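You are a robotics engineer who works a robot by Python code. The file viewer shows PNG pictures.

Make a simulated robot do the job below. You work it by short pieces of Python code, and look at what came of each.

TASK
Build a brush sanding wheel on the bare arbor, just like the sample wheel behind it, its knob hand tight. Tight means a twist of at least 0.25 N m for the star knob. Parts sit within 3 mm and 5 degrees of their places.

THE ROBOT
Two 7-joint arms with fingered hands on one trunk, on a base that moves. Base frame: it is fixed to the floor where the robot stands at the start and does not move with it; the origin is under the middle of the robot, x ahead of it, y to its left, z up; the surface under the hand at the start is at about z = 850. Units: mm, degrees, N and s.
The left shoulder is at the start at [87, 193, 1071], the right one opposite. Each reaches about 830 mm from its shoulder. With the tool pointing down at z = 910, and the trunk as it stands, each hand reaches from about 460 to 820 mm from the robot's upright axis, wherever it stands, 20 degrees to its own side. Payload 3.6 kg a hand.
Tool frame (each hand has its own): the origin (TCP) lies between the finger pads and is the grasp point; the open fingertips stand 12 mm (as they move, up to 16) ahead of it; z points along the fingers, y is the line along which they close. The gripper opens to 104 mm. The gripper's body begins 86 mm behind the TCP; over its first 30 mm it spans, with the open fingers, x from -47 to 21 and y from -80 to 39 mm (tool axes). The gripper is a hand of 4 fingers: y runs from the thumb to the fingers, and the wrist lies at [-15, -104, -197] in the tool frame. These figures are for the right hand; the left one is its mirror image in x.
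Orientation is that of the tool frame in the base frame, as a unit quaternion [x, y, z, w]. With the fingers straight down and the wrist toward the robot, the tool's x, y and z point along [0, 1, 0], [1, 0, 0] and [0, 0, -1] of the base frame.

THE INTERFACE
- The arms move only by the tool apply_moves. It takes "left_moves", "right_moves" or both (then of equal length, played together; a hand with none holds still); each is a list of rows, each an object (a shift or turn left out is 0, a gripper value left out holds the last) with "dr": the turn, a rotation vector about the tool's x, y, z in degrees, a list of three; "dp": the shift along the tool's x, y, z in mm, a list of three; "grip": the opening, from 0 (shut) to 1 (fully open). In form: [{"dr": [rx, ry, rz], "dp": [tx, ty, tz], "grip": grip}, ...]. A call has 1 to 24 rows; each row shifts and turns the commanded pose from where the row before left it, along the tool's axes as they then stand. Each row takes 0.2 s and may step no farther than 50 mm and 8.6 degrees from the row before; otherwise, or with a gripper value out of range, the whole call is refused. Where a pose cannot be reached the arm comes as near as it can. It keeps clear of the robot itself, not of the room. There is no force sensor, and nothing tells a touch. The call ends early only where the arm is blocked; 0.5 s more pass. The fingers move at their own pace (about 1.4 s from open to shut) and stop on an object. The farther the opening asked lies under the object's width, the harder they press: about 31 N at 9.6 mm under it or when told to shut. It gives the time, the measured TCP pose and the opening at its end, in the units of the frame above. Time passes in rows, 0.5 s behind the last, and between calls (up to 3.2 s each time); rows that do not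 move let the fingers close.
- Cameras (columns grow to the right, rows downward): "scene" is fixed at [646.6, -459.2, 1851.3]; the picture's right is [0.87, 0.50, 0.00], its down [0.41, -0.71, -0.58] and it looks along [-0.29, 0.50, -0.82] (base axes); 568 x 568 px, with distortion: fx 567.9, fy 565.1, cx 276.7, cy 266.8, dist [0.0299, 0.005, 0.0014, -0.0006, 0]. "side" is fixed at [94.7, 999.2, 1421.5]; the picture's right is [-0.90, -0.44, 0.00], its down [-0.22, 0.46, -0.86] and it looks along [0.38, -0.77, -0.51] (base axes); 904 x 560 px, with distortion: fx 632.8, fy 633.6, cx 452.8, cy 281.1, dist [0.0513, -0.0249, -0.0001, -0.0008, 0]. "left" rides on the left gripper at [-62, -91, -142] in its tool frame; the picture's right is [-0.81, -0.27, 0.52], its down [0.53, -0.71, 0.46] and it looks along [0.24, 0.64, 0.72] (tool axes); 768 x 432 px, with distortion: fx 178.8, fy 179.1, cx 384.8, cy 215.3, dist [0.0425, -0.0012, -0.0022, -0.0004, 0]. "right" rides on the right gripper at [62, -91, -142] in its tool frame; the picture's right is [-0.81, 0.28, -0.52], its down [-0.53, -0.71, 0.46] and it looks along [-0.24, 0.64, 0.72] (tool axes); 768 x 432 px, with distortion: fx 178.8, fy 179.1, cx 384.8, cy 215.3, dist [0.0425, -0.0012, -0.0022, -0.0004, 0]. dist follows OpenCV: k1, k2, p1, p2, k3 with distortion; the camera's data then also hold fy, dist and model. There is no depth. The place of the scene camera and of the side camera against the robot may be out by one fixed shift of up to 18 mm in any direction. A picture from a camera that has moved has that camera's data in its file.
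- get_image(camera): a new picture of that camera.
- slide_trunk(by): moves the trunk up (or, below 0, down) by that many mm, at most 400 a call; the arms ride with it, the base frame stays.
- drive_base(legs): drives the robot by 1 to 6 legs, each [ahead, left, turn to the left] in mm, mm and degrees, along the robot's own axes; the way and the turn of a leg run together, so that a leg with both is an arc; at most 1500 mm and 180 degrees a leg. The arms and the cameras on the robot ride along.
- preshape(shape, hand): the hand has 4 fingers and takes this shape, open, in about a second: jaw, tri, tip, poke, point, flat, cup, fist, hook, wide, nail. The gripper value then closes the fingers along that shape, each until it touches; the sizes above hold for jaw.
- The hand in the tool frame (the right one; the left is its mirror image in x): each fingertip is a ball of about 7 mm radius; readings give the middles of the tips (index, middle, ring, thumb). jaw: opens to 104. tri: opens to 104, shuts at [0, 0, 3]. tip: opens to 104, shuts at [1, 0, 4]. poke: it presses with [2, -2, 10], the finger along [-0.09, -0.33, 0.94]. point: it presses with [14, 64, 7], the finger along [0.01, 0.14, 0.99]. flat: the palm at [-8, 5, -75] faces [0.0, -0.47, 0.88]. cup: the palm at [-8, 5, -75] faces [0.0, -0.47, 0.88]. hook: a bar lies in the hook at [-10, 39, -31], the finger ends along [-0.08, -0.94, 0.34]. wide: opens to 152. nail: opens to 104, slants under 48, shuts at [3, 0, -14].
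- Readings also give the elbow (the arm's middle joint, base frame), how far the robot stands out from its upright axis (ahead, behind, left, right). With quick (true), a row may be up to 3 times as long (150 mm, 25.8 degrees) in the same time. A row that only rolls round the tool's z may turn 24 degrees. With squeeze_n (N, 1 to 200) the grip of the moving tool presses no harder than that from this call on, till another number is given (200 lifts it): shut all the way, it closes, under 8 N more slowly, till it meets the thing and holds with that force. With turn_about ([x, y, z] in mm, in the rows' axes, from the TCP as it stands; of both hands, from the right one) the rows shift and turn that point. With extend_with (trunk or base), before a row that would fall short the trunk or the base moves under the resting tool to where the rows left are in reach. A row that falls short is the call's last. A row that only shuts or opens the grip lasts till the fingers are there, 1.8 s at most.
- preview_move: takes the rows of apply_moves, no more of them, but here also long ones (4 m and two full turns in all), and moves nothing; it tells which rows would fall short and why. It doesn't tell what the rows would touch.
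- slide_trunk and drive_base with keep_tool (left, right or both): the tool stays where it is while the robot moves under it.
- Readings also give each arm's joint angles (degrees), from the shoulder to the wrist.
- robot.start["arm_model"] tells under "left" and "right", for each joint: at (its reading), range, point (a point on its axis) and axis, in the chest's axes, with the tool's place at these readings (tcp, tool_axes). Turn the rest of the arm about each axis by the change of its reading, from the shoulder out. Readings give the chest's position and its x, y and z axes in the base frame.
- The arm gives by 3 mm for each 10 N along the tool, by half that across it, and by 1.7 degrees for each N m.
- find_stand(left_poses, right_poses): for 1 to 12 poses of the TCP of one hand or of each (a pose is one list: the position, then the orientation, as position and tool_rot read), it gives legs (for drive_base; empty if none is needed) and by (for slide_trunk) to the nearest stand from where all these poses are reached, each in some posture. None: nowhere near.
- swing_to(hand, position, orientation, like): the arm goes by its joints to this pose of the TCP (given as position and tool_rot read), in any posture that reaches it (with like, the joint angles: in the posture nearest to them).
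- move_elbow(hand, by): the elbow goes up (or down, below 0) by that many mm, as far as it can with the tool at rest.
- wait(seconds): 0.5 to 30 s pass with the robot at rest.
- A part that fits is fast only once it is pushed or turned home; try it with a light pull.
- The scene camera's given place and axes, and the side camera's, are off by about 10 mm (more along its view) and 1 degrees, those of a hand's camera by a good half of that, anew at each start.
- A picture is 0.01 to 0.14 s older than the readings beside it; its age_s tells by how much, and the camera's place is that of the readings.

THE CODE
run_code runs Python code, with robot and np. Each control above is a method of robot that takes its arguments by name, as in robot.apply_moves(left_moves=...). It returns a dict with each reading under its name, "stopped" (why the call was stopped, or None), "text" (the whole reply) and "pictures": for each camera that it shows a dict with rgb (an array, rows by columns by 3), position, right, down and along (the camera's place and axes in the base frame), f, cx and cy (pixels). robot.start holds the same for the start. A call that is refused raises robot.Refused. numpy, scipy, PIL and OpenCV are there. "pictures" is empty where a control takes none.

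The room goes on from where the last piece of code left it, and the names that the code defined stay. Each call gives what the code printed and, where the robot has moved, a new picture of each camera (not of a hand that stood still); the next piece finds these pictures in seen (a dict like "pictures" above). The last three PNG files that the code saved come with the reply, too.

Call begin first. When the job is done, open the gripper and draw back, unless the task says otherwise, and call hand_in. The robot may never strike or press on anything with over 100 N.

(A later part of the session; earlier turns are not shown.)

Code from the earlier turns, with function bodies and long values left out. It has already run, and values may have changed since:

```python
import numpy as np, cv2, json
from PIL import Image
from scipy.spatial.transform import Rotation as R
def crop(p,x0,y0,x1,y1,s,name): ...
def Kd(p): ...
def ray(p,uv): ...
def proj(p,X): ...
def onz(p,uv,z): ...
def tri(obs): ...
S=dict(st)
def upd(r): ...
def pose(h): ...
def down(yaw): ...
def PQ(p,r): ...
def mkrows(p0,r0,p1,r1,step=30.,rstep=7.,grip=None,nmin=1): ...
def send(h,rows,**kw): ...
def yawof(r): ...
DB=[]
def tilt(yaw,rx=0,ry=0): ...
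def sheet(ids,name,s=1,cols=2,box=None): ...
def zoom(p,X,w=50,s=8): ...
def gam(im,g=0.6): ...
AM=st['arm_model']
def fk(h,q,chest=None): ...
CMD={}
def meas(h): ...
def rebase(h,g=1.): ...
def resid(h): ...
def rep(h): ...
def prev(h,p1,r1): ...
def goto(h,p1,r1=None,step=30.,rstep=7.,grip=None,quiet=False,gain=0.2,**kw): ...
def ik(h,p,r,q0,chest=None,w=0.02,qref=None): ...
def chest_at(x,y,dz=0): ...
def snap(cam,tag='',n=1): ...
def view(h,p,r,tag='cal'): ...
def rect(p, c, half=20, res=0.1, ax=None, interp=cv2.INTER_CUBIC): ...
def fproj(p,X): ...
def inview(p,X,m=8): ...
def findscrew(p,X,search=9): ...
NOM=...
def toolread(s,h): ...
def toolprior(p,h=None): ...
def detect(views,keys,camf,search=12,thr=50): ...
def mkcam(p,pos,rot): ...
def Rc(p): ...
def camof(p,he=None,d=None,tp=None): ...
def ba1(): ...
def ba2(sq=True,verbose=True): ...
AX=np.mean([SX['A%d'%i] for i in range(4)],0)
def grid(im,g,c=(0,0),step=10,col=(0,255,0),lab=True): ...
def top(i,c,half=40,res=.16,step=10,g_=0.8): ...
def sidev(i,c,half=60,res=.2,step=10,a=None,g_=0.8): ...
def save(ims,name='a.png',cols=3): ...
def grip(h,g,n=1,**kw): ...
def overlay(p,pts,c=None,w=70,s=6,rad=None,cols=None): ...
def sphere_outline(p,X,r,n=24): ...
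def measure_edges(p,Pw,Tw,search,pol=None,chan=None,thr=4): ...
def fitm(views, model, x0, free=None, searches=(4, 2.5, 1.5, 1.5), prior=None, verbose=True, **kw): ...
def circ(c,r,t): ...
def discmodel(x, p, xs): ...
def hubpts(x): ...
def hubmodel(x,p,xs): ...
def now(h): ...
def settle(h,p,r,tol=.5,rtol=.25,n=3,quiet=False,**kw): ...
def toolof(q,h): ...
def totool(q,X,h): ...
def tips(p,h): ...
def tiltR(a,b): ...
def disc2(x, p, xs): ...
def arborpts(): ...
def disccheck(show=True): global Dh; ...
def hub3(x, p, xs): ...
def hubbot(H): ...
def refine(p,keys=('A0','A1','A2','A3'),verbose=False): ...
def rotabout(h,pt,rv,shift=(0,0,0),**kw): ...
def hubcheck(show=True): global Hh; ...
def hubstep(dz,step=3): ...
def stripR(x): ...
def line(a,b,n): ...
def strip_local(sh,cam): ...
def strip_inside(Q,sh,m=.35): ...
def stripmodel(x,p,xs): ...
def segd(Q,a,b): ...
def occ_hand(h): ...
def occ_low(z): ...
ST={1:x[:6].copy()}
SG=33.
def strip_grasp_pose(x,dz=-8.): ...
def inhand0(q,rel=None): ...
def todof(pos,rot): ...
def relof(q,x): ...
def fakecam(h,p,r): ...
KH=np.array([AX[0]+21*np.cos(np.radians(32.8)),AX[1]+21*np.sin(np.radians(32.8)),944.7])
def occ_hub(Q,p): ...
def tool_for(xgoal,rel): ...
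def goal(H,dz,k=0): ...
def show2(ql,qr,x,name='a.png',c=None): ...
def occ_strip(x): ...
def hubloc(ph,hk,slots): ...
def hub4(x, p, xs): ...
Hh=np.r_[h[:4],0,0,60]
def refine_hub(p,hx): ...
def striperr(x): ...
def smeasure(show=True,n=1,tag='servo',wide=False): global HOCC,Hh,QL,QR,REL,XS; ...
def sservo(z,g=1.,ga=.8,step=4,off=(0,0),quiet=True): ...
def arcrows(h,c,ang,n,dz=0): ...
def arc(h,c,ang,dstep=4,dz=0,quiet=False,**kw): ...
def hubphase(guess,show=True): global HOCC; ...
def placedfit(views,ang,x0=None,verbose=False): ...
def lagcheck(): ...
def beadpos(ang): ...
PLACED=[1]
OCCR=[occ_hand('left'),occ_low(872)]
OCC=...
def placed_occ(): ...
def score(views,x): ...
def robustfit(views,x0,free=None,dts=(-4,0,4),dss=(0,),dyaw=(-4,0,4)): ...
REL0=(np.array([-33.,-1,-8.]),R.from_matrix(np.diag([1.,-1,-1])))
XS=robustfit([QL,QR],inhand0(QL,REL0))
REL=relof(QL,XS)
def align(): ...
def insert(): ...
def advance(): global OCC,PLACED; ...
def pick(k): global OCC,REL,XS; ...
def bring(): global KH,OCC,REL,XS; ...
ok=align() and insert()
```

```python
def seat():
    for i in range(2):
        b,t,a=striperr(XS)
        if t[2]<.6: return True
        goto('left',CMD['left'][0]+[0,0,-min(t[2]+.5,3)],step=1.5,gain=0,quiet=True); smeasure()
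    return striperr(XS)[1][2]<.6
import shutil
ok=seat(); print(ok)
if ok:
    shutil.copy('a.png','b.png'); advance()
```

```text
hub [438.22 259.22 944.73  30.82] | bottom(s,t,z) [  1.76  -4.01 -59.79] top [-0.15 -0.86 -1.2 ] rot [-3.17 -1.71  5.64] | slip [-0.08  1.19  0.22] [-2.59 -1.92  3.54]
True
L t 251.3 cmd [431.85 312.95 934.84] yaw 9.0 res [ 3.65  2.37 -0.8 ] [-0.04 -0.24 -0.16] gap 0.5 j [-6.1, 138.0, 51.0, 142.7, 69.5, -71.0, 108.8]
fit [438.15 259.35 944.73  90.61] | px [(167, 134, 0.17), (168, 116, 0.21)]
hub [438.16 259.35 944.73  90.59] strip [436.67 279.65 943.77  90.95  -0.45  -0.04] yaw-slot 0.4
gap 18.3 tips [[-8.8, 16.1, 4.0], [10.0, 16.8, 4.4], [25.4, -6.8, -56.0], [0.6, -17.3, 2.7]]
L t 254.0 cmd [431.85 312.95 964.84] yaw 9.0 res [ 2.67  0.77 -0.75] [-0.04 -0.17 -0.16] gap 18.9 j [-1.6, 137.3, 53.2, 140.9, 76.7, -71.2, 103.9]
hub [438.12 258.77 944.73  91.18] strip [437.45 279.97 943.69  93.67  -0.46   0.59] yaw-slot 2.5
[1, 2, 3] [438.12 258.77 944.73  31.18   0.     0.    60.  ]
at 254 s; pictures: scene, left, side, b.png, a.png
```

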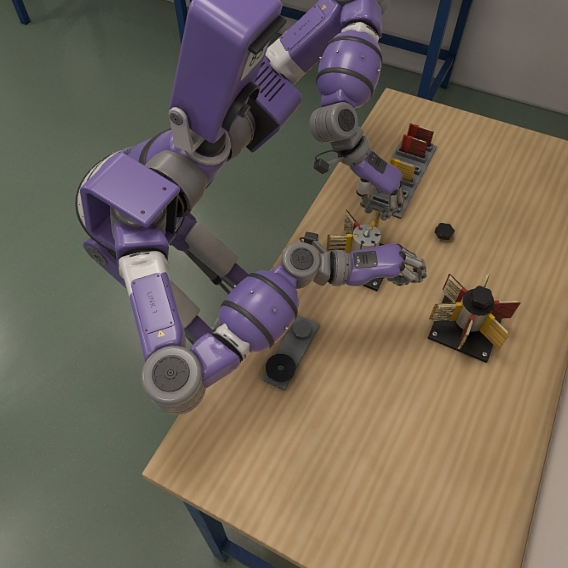

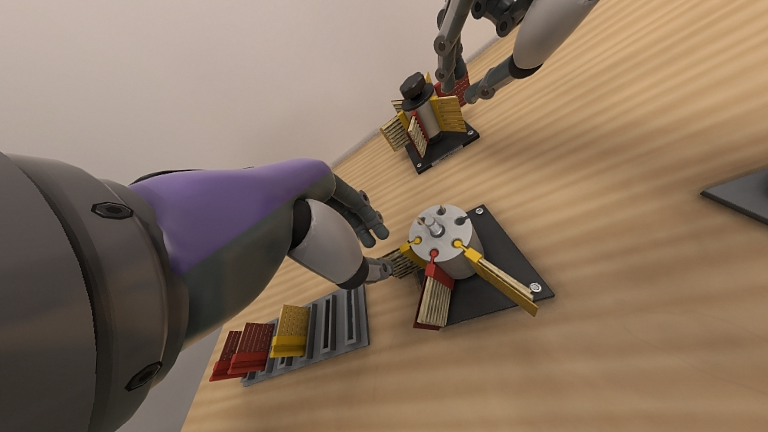

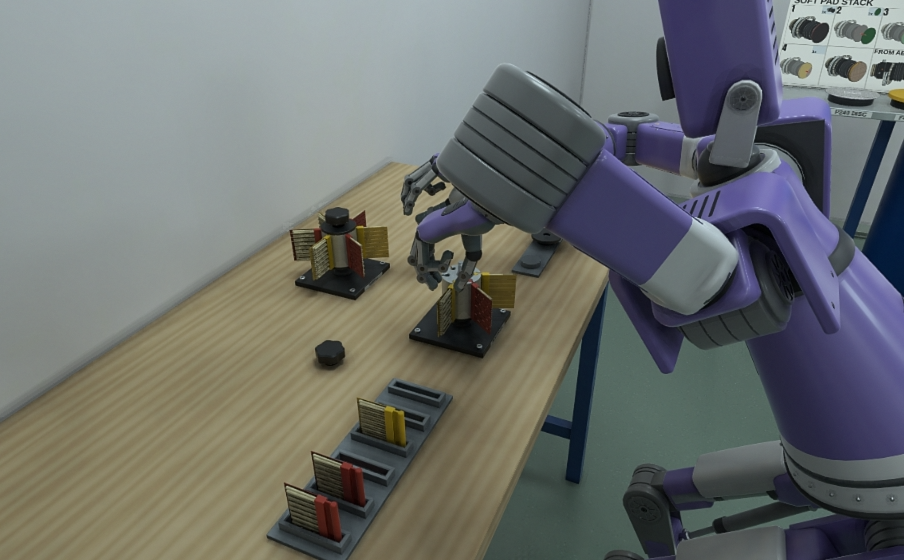

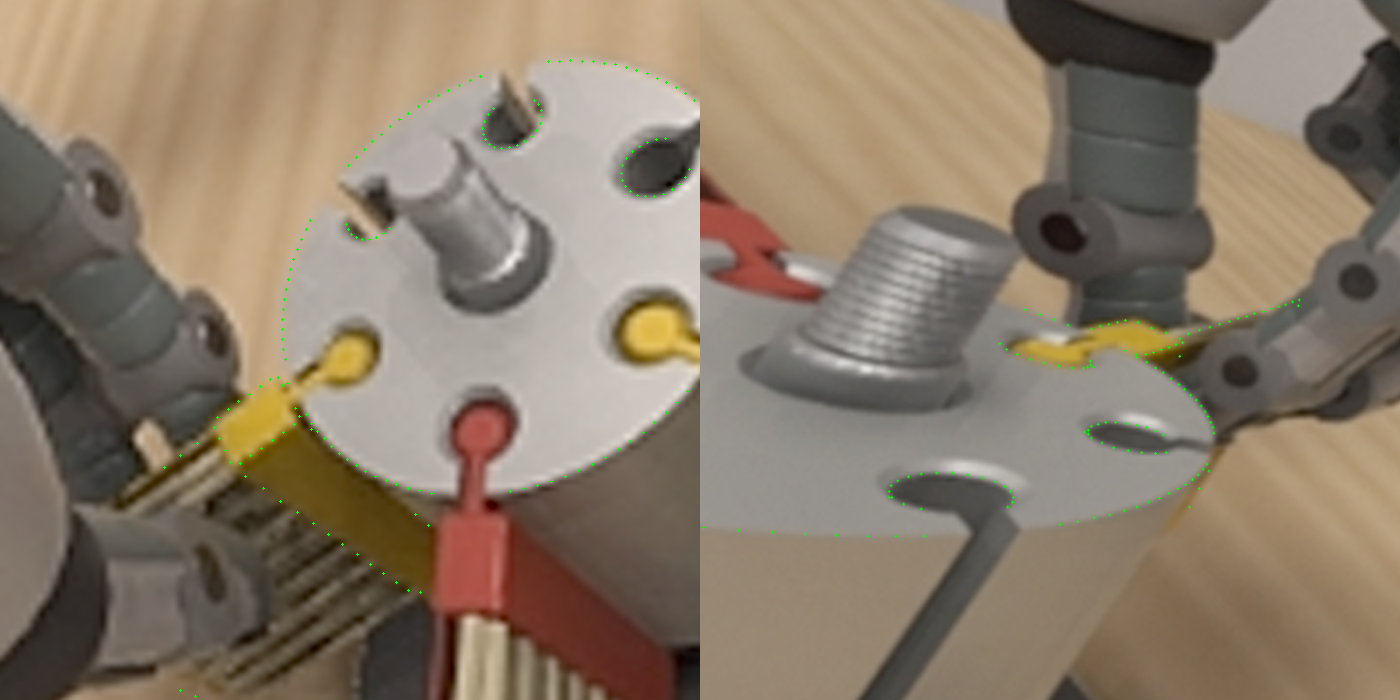

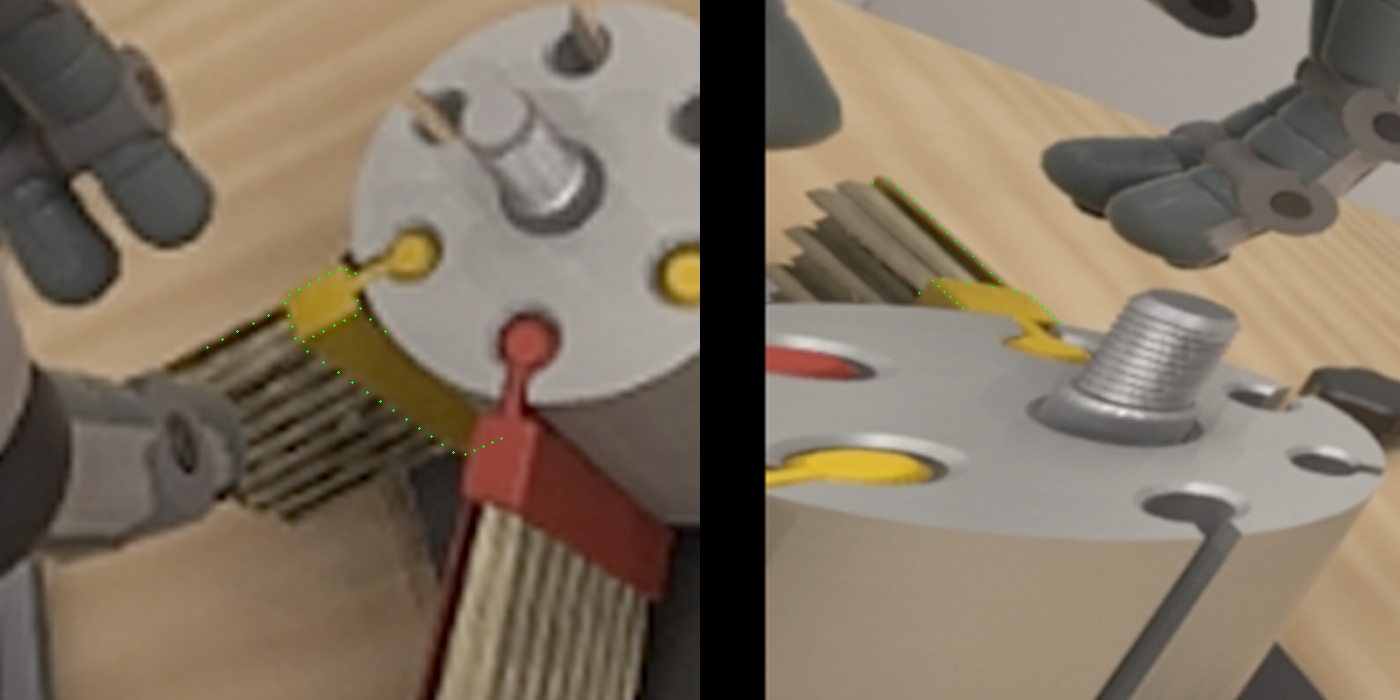

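```python
pick(5)
rebase('left',.4)
bring()
```

```text
seen off [-0.13  0.02] tcp err [0.47 0.63 0.63] gap 18.9 [142.6, 679.2, 1104.4]
tcp err [-0.45  0.79  0.43]
gap 2.3 tips [[-8.9, 8.0, 3.4], [9.9, 8.1, 4.1], [25.5, -7.2, -60.4], [0.4, -10.0, 3.2]]
L t 266.0 cmd [ 413.96  614.35 1030.52] yaw -87.2 res [ 3.34  2.1  -0.22] [-0.12 -0.16 -0.06] gap 2.1 j [0.0, 103.6, 50.6, 75.2, 136.1, -104.8, -80.4]
  scores [0.67 0.66 0.66 0.61 0.52] final [0.65]
rel [-33.23   0.36  -8.01] [ 4.45 -0.2   1.49] [[-9.5, 6.8, 4.1], [8.4, 6.4, 4.5], [25.3, -5.8, -65.6], [0.4, -10.0, 3.2]]
L t 269.7 cmd [ 484.21  287.37 1015.5 ] yaw -57.3 res [ 1.37 -0.94 -2.26] [ 0.05  0.29 -0.2 ] gap 2.9 j [-3.6, 129.2, 50.3, 114.9, 126.2, -41.1, -10.1]
  hub [437.96 258.77 944.73  31.17] | bottom(s,t,z) [ 0.56 -1.56 19.47] top [ 0.07 -0.57 78.16] rot [-0.97 -0.48 -0.03] | slip [-0.27 -0.87 -1.05] [-1.11 -0.68  0.16]
[0.73 0.63]
at 270 s; pictures: scene, left, side, b.png, a.png
```

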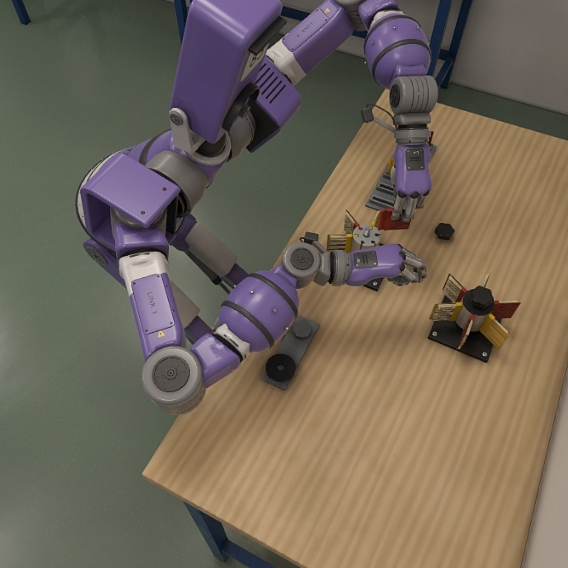

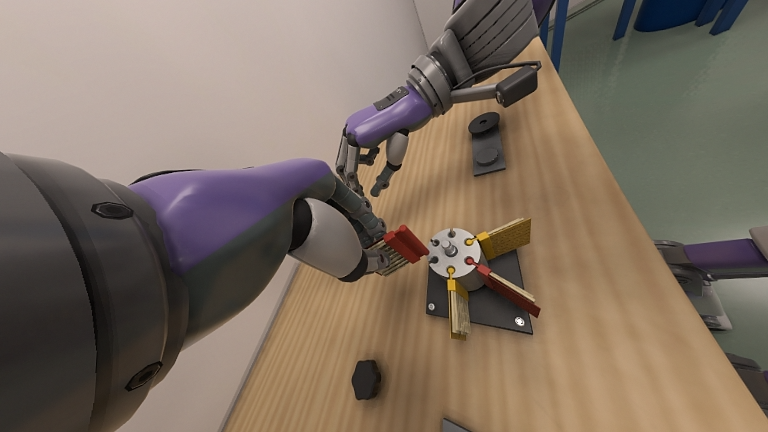

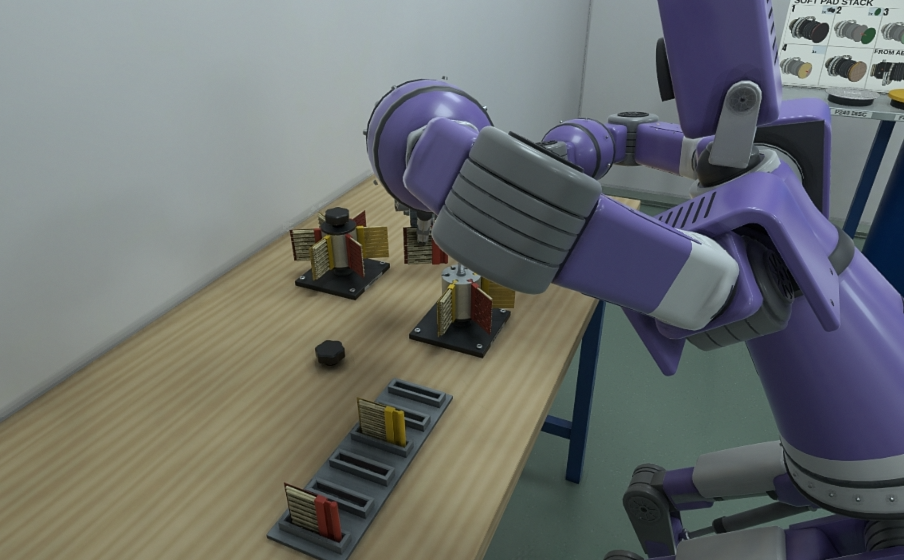

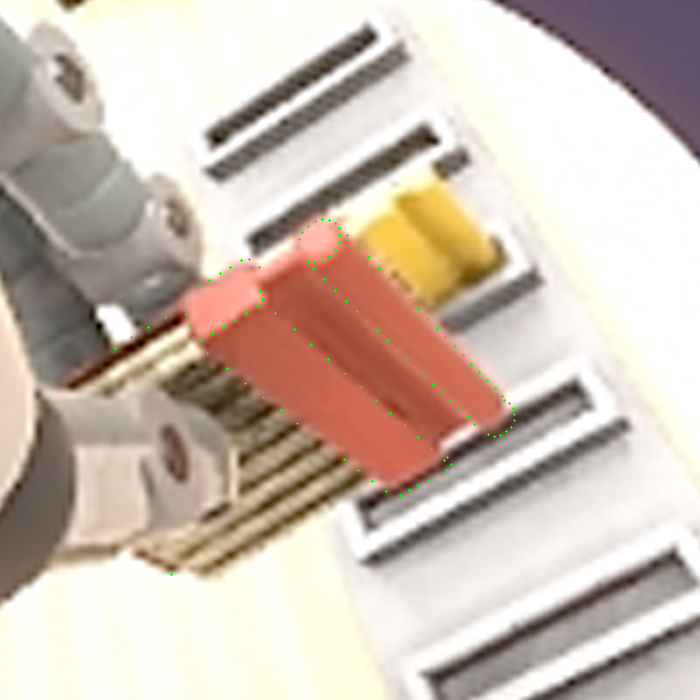

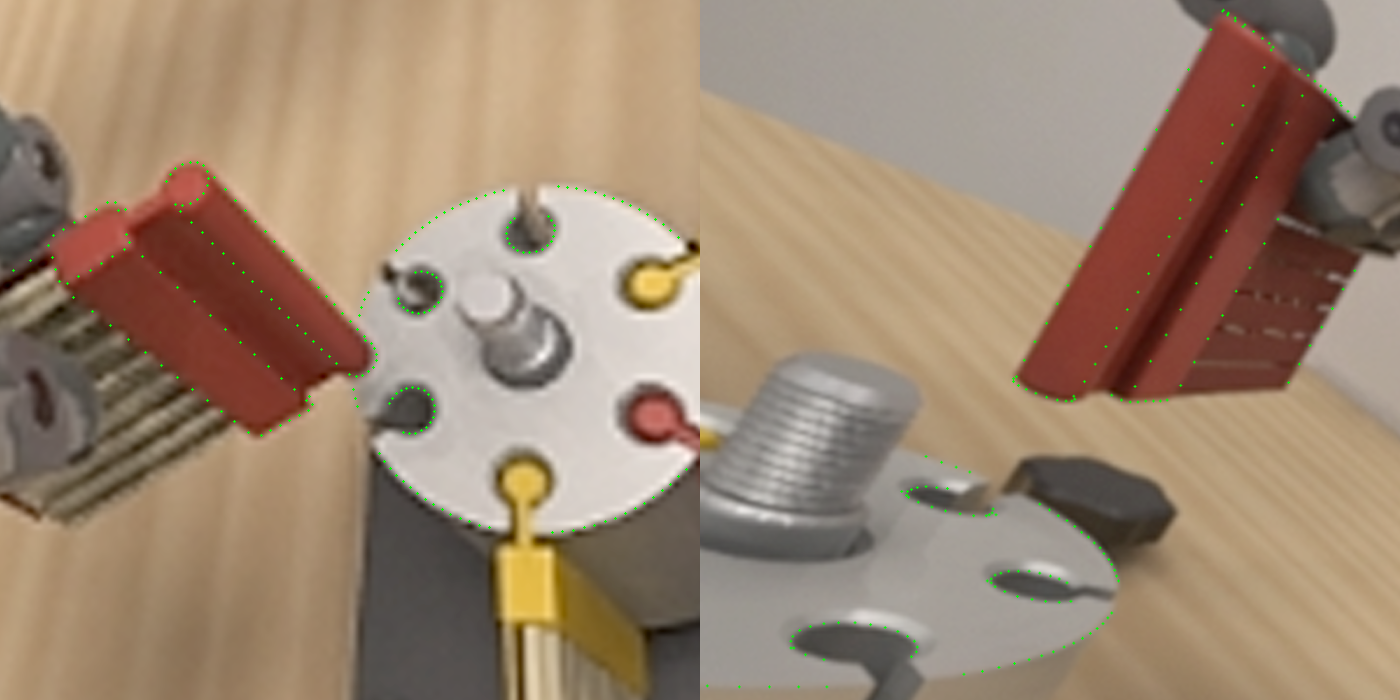

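```python
pp=[p for p in DB if p['tag']=='lifted'][-1]; Image.fromarray(pp['rgb']).save('c.png')
ok=align()
if ok:
    ok=insert() or (striperr(XS)[0][2]<-54 and seat())
print(ok)
if ok and seat():
    shutil.copy('a.png','b.png'); advance()
```

```text
hub [437.99 258.79 944.73  31.06] | bottom(s,t,z) [-0.58  0.34 10.91] top [-0.63  0.5  69.61] rot [-0.17 -0.06 -0.02] | slip [-0.03  0.08  0.14] [ 0.07 -0.11 -0.11]
  hub [437.97 258.7  944.73  31.15] | bottom(s,t,z) [0.58 1.46 3.9 ] top [ 0.54  1.61 62.6 ] rot [-0.14 -0.03 -0.11] | slip [0.07 0.11 0.28] [0.05 0.08 0.02]
  hub [438.02 258.79 944.73  31.01] | bottom(s,t,z) [0.46 0.52 3.65] top [ 0.45  0.25 62.35] rot [ 0.27 -0.01  0.02] | slip [-0.04 -0.11 -0.21] [-0.06 -0.03  0.02]
  hub [437.9  258.8  944.73  31.19] | bottom(s,t,z) [-0.22  0.14 -5.41] top [ 0.79 -0.16 53.28] rot [ 0.29  0.98 -0.2 ] | slip [ 0.21  0.05 -0.33] [ 0.04  0.98 -0.14]
  hub [437.92 258.78 944.73  31.18] | bottom(s,t,z) [ -0.61   0.14 -20.12] top [ 0.52 -0.27 38.57] rot [0.41 1.1  0.34] | slip [ 0.18 -0.07 -0.49] [0.55 0.6  0.16]
  hub [438.04 258.85 944.73  30.82] | bottom(s,t,z) [ -0.45  -0.11 -42.51] top [ 0.36  0.18 16.18] rot [-0.28  0.79  0.66] | slip [-0.06 -0.07 -0.29] [-0.66 -0.03  0.24]
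L t 277.9 cmd [484.3  286.36 935.82] yaw -57.2 res [ 0.8  -0.72  0.49] [-0.2   0.19 -0.14] gap 3.2 j [-9.0, 130.4, 43.1, 119.7, 115.8, -29.6, -6.0]
  hub [437.99 258.79 944.73  30.61] | bottom(s,t,z) [  1.24  -4.36 -57.81] top [-0.27 -0.88  0.77] rot [-3.44 -1.38  3.42] | slip [0.03 0.39 1.  ] [-3.16 -2.08  2.54]
True
  hub [438.03 258.81 944.73  30.57] | bottom(s,t,z) [  1.14  -4.02 -59.57] top [-0.26 -0.79 -0.98] rot [-3.2  -1.28  3.51] | slip [ 0.03  0.05 -0.39] [0.22 0.13 0.03]
L t 283.9 cmd [430.67 312.66 934.55] yaw 10.1 res [2.49 1.17 0.09] [-0.03  0.03 -0.32] gap 0.6 j [-5.9, 138.4, 51.8, 143.5, 69.5, -72.2, 110.8]
fit [437.53 258.7  944.73  91.36] | px [(193, 113, 0.37), (194, 97, 0.18)]
hub [437.53 258.69 944.73  91.33] strip [436.15 277.4  945.08  96.93   0.42  -0.03] yaw-slot 5.6
hub [437.87 258.88 944.73  91.3 ] strip [437.26 278.22 944.61  93.08   2.98  -0.36] yaw-slot 1.8
gap 19.3 tips [[-8.7, 15.8, 2.9], [9.7, 17.1, 3.9], [24.7, -6.6, -55.9], [0.9, -18.8, 2.8]]
L t 287.6 cmd [433.56 313.09 964.55] yaw 5.1 res [2.06 0.14 0.54] [-0.08  0.19 -0.09] gap 19.7 j [-1.0, 135.1, 53.0, 141.6, 75.3, -69.2, 100.1]
hub [437.76 258.87 944.73  91.18] strip [437.24 278.94 944.46  91.51  -0.36   1.03] yaw-slot 0.3
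[1, 2, 3, 4] [437.76 258.87 944.73  31.18   0.     0.    60.  ]
at 288 s; pictures: scene, left, side, c.png, b.png, a.png
```

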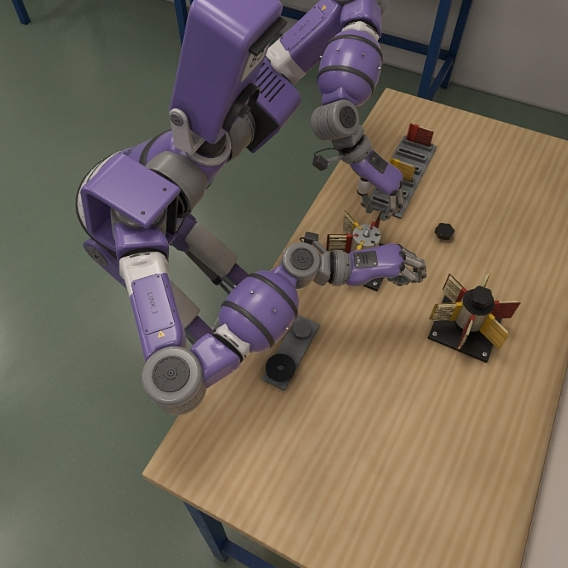

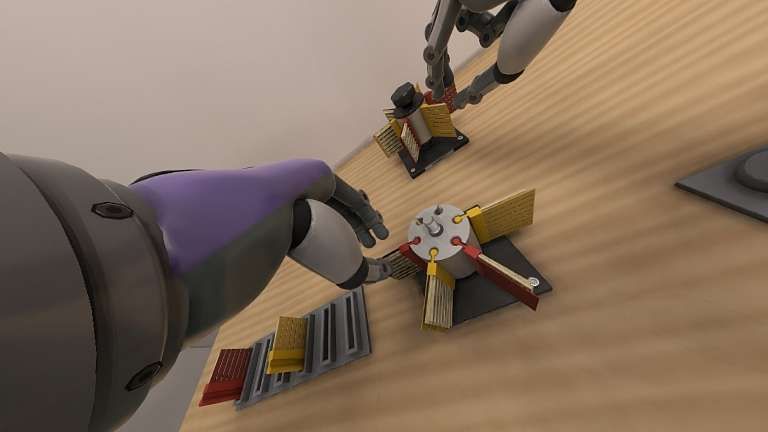

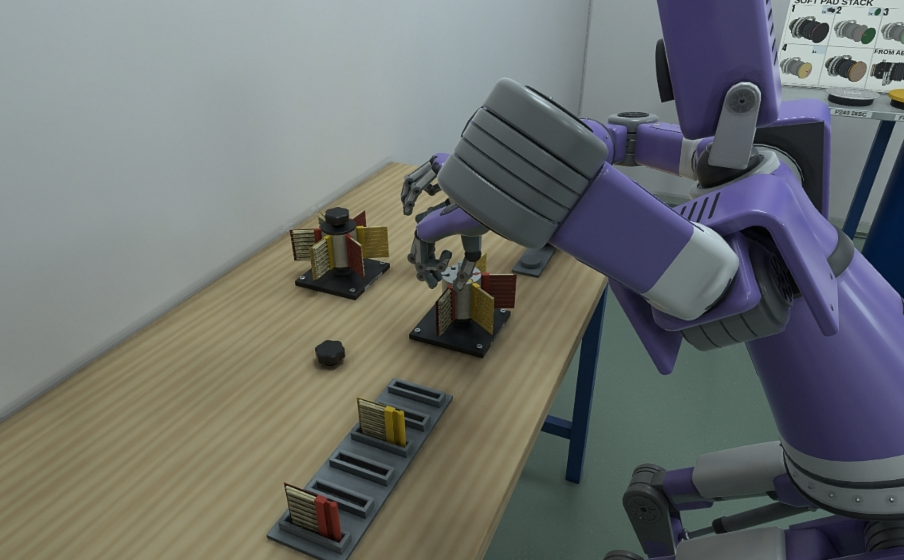

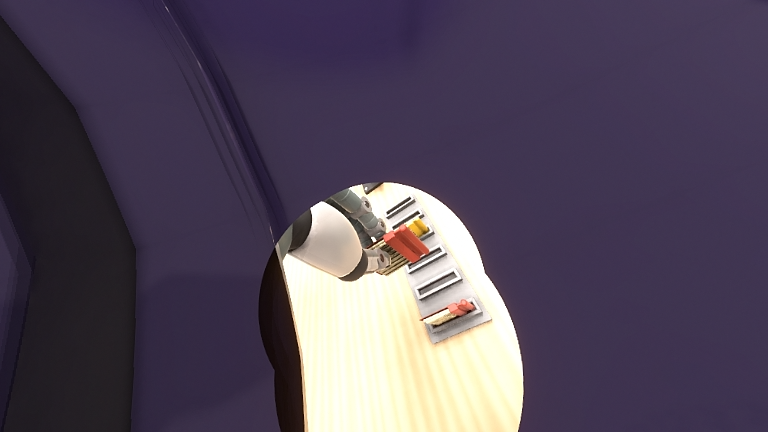

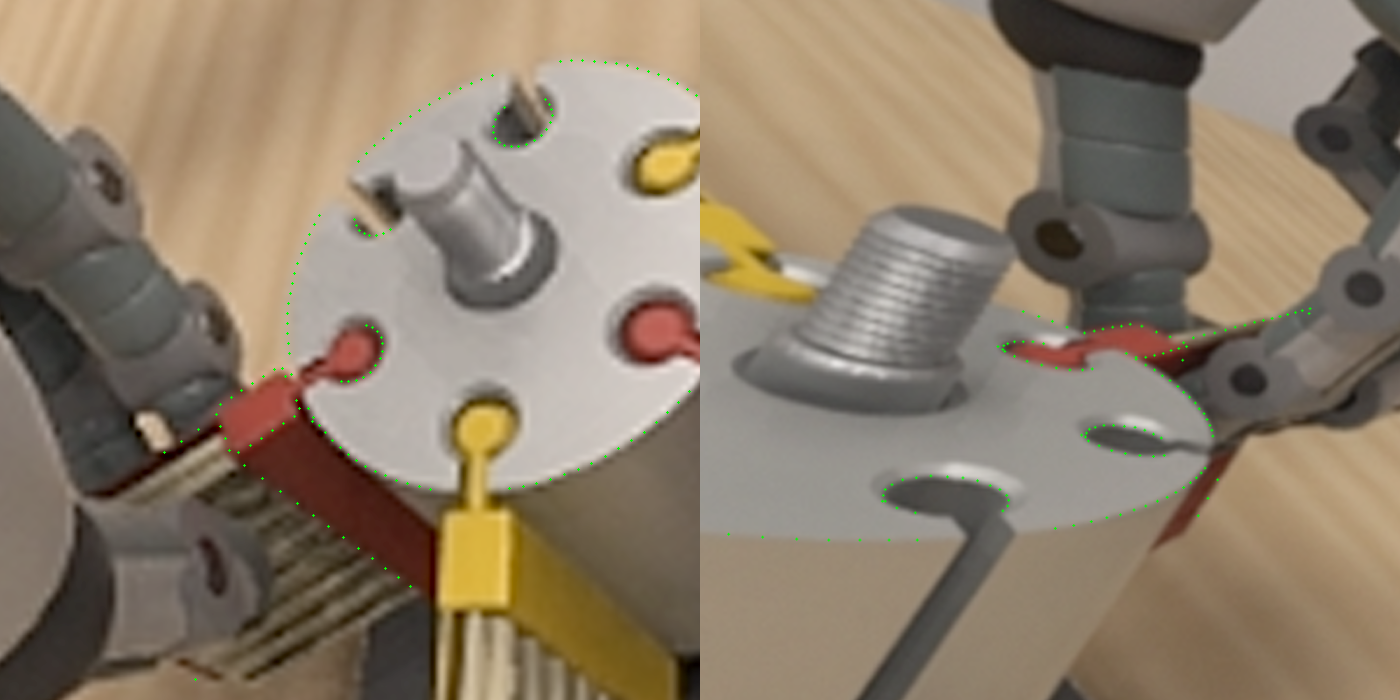

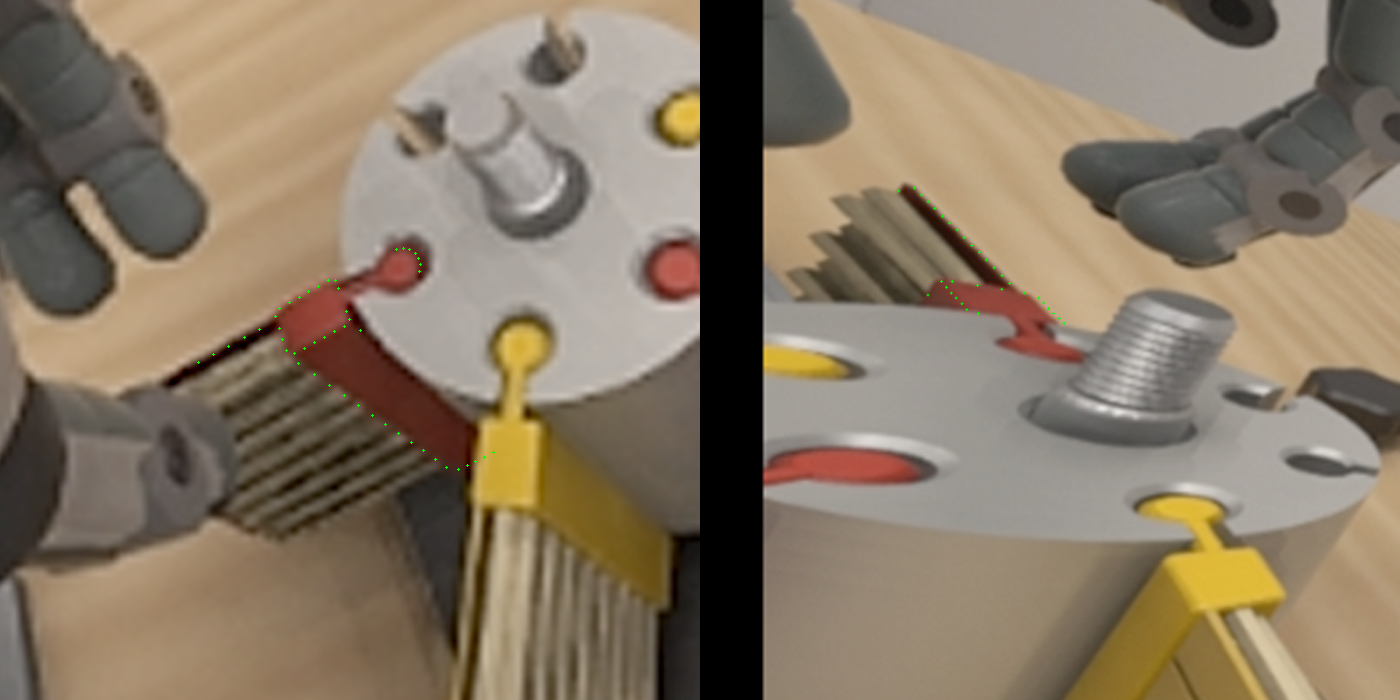

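```python
def camclear(h,q,chest=None):
    p,a,pts=fk(h,q,chest); c=p+a@NOM[h][0]
    ax=pts[5]-pts[4]; 
    m=AM[h]; 
    # forearm axis: through joint 5's point along joint 5's axis
    q2=np.array(q,float).copy(); q2[4]+=1; _,a2,_=fk(h,q2,chest); w=R.from_matrix(a2@a.T).as_rotvec(); w/=np.linalg.norm(w)
    d=c-pts[4]; return np.linalg.norm(d-(d@w)*w),abs(d@w)
for p in DB:
    if p['cam']=='left' and p['tag'] in('lifted','above','rack'):
        print(p['id'],p['tag'],np.round(camclear('left',p['S']['left_joint angles'])),p['S']['left_joint angles'][4:],p['rgb'].mean().round())
for bx,by in((-4,182),(30,230),(0,260)):
  for z in(906,940,976):
    for q0 in([0,103,50,75,136,-100,-80],[5,105,25,75,140,-85,-95]):
        q,e=ik('left',np.array([414,662,z]),down(-87.4),np.array(q0,float),chest_at(bx,by)); print(bx,by,z,q.round(),np.round(camclear('left',q)),fk('left',q,chest_at(bx,by))[2][3].round())
```

```text
83 lifted [ 74. 134.] [145.3, -74.6, -62.5] 111.0
111 rack [ 57. 118.] [137.1, -87.2, -71.3] 110.0
112 rack [ 47. 111.] [134.3, -95.3, -80.5] 112.0
113 above [ 55. 117.] [131.5, -88.8, -79.2] 113.0
114 lifted [ 39. 107.] [136.5, -100.0, -71.8] 86.0
145 above [ 72. 132.] [132.7, -75.6, -66.4] 120.0
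146 lifted [ 61. 121.] [139.3, -86.7, -60.3] 114.0
173 above [ 52. 114.] [132.6, -93.6, -87.0] 120.0
174 lifted [ 32. 105.] [136.1, -104.8, -80.4] 81.0
-4 182 906 [-13. 100.  43.  71. 134. -94. -99.] [ 58. 119.] [ 149.  679. 1108.]
-4 182 906 [   0.  104.   23.   71.  141.  -91. -102.] [ 65. 124.] [ 151.  675. 1130.]
-4 182 940 [ -9. 101.  45.  70. 134. -99. -96.] [ 51. 114.] [ 150.  678. 1116.]
-4 182 940 [   4.  105.   24.   70.  141.  -95. -100.] [ 59. 119.] [ 150.  673. 1140.]
-4 182 976 [  -6.  102.   47.   68.  134. -103.  -93.] [ 44. 110.] [ 154.  675. 1127.]
-4 182 976 [  7. 107.  25.  68. 142. -99. -98.] [ 53. 115.] [ 152.  669. 1153.]
30 230 906 [ -5.  88.  46.  91. 126. -94. -84.] [ 50. 113.] [ 138.  735. 1070.]
30 230 906 [  9.  88.  33.  91. 125. -95. -84.] [ 48. 112.] [ 139.  735. 1066.]
30 230 940 [ -2.  90.  48.  90. 127. -98. -81.] [ 42. 109.] [ 143.  735. 1078.]
30 230 940 [ 38. 106. -10.  90. 143. -86. -94.] [ 65. 124.] [ 139.  724. 1158.]
30 230 976 [   1.   92.   50.   88.  129. -102.  -78.] [ 36. 106.] [ 149.  734. 1090.]
30 230 976 [  17.   93.   33.   88.  130. -101.  -79.] [ 37. 107.] [ 148.  734. 1095.]
0 260 906 [ -8.  96.  43.  91. 131. -86. -84.] [ 60. 120.] [ 135.  761. 1097.]
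0 260 906 [  8.  99.  23.  91. 135. -83. -86.] [ 64. 124.] [ 135.  759. 1115.]
0 260 940 [ -5.  96.  45.  90. 132. -91. -81.] [ 53. 115.] [ 137.  760. 1104.]
0 260 940 [ 12. 100.  24.  90. 136. -87. -84.] [ 59. 119.] [ 135.  758. 1125.]
0 260 976 [ -2.  98.  47.  88. 133. -95. -78.] [ 47. 111.] [ 141.  758. 1115.]
0 260 976 [ 15. 102.  25.  88. 138. -91. -82.] [ 53. 115.] [ 137.  755. 1140.]
at 288 s; pictures: none, as the robot has not moved
```

```python
def pick(k,elb=0):
    global OCC,REL,XS
    x=ST[k]; Rz=R.from_euler('z',x[3],degrees=True); gp=x[:3]+Rz.apply([SG,-1.5,-8]); gr=down(x[3]-90)
    goto('left',[440,380,1000],down(-30),gain=0,quiet=True)
    goto('left',[gp[0]+10,gp[1]-40,960],down(-70),gain=0,grip=.19,quiet=True)
    if elb: upd(robot.move_elbow(hand='left',by=elb)); print(S['left_joint angles'],S['left_elbow'])
    goto('left',gp+[0,0,26],gr,gain=0,step=15,quiet=True)
    settle('left',gp+[0,0,26],gr,tol=1.2,rtol=.4,n=2,quiet=True)
    q=camof(snap('left','above',1)); OCC=OCCR
    y=fitm([q],stripmodel,x,free=[0,1],searches=(2.5,1.5,1.2),verbose=False); print('seen off',y[:2]-x[:2],'tcp err',now('left')[0]-gp-[0,0,26],'gap',S['left_finger_gap'],S['left_elbow'],camclear('left',S['left_joint angles']))
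    assert np.linalg.norm(y[:2]-x[:2])<2.5 and np.linalg.norm(now('left')[0]-gp-[0,0,26])<3 and 15<S['left_finger_gap']<24
    goto('left',CMD['left'][0]+[0,0,-26],step=5,gain=0,quiet=True)
    settle('left',gp,gr,tol=1.3,rtol=.5,n=1,quiet=True); print('tcp err',now('left')[0]-gp)
    grip('left',0,squeeze_n=10)
    goto('left',CMD['left'][0]+[0,0,32],step=4,gain=0,quiet=True)
    goto('left',[460,440,1030],down(-62),step=20,gain=0)
    q=camof(snap('left','lifted',2)); OCC=[occ_hand('left')]
    x0=inhand0(q,REL0); XS=robustfit([q],x0,free=[0,1,3,4,5],dts=(-3,0,3),dyaw=(-3,2)); REL=relof(q,XS)
    print('rel',REL[0],(REL[1]*R.from_matrix(np.diag([1.,-1,-1]))).as_rotvec(degrees=True),S['left_fingertips'])
    save([overlay(q,stripmodel(XS,q,XS)[0],w=50,s=7)],'b.png')
    assert score([q],XS)[0]>.45
pick(3)
rebase('left',.3)
bring()
```

```text
seen off [ 0.38 -0.34] tcp err [-0.13 -1.13 -0.13] gap 19.7 [144.5, 679.6, 1102.2] (np.float64(63.980876265181685), np.float64(123.47343783413076))
tcp err [-0.06  0.89 -0.11]
gap 1.3 tips [[-8.3, 9.7, 4.4], [8.5, 8.6, 4.3], [25.5, -7.3, -57.0], [-0.1, -7.8, 2.9]]
L t 300.3 cmd [ 460.  440. 1030.] yaw -62.0 res [ 1.34  1.48 -0.96] [-0.25  0.1  -0.44] gap 1.8 j [2.6, 109.7, 49.9, 105.3, 130.9, -69.3, -33.8]
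  scores [0.89 0.89 0.89 0.89 0.62] final [0.89]
rel [-32.38   3.85  -8.  ] [ 3.   -0.49 -2.58] [[-9.1, 9.1, 4.4], [10.2, 8.5, 4.4], [25.0, -5.1, -66.6], [-0.1, -7.8, 2.9]]
L t 303.0 cmd [ 482.58  288.3  1015.55] yaw -61.4 res [ 3.14 -0.18  0.67] [-0.04  0.09 -0.21] gap 0.0 j [-4.0, 130.1, 51.8, 112.2, 130.5, -44.6, -16.9]
  hub [437.66 258.73 944.73  30.7 ] | bottom(s,t,z) [ 2.13 -4.25 21.47] top [ 2.42  0.7  79.96] rot [-4.84  0.27 -0.37] | slip [-0.22 -2.3  -0.62] [-4.86  0.19 -0.62]
[0.78 0.61]
at 303 s; pictures: scene, left, side, b.png, a.png
```

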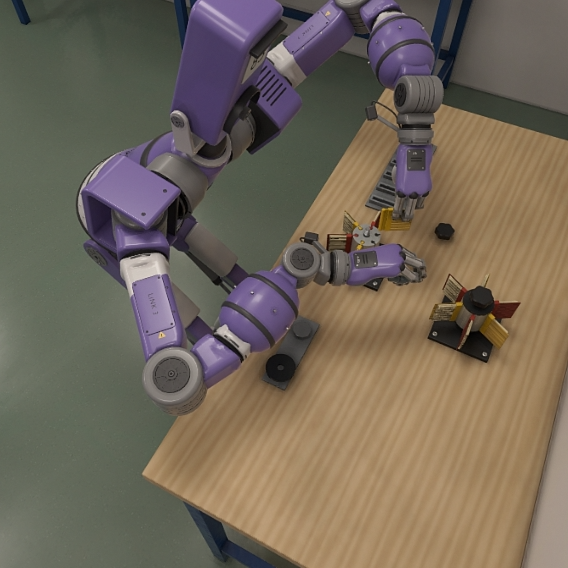

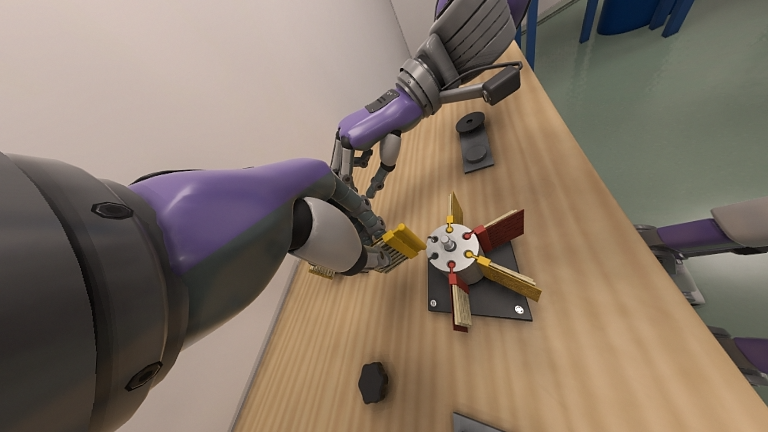

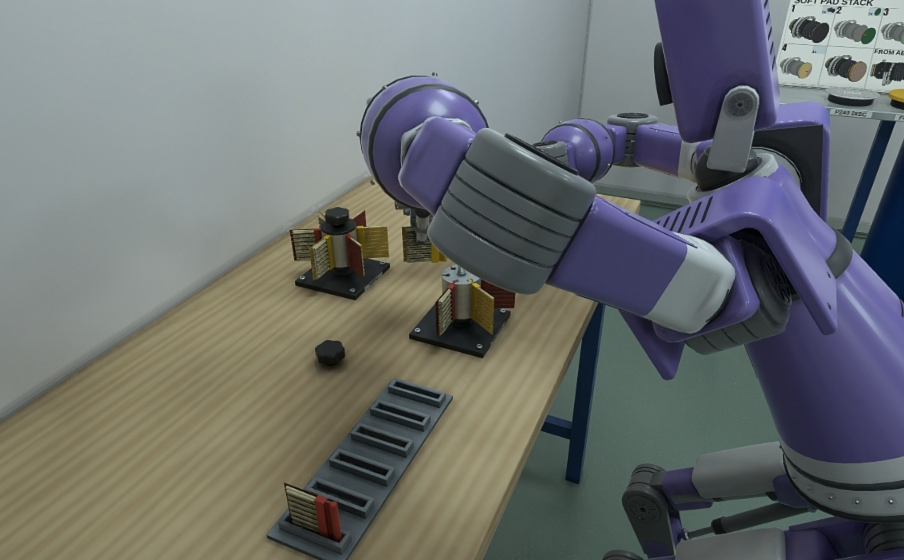

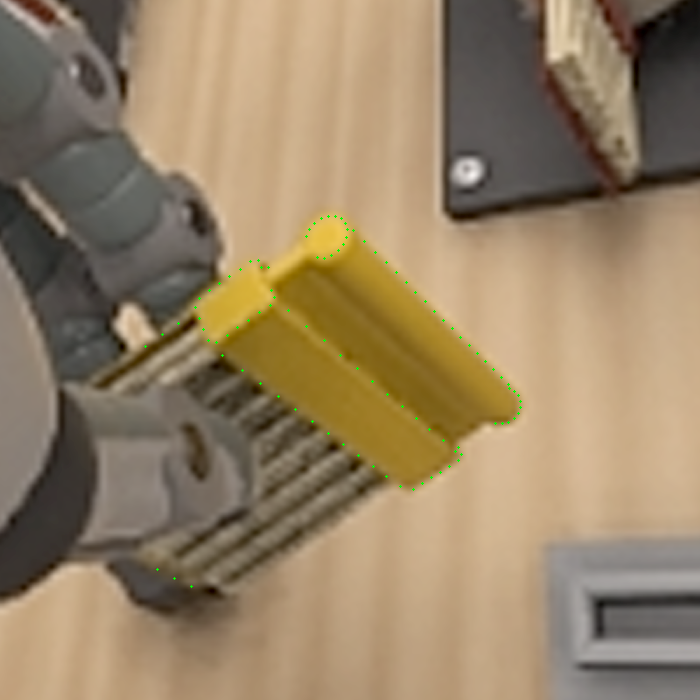

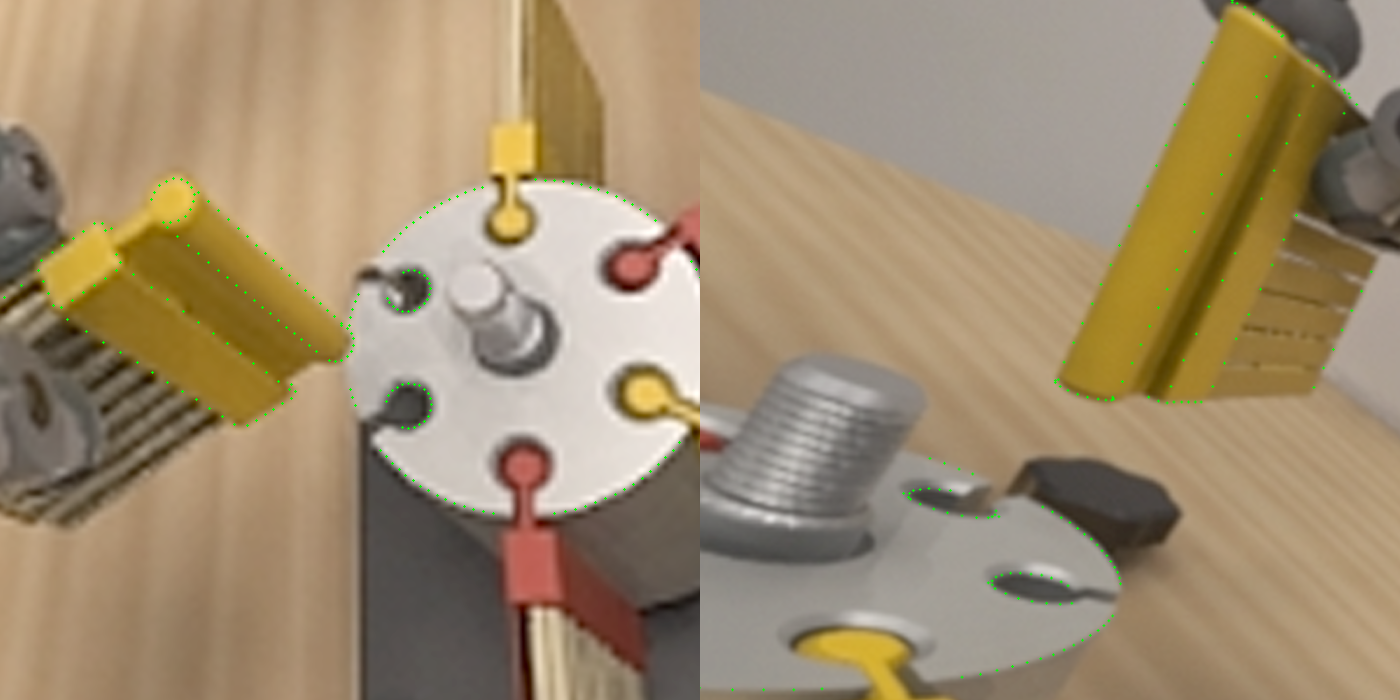

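```python
ok=align()
if ok:
    ok=insert() or (striperr(XS)[0][2]<-54 and seat())
print(ok)
if ok and seat():
    shutil.copy('a.png','b.png'); advance()
```

```text
hub [437.62 258.81 944.73  30.54] | bottom(s,t,z) [-0.17  0.23 10.43] top [-0.33  0.1  69.13] rot [ 0.13 -0.16  0.15] | slip [-0.19 -0.13 -0.66] [ 0.64 -0.31 -0.01]
  hub [437.53 258.79 944.73  30.38] | bottom(s,t,z) [-0.66  0.24  4.28] top [-0.29  0.17 62.98] rot [0.07 0.36 0.47] | slip [ 0.13 -0.1  -0.49] [-0.04  0.46  0.15]
  hub [437.41 258.7  944.73  30.54] | bottom(s,t,z) [-1.94  1.8   0.92] top [ 2.19  1.47 59.48] rot [ 0.3   4.03 -0.75] | slip [ 1.37 -0.57 -2.38] [ 0.5   3.79 -1.14]
not in
False
at 306 s; pictures: scene, left, side, a.png
```

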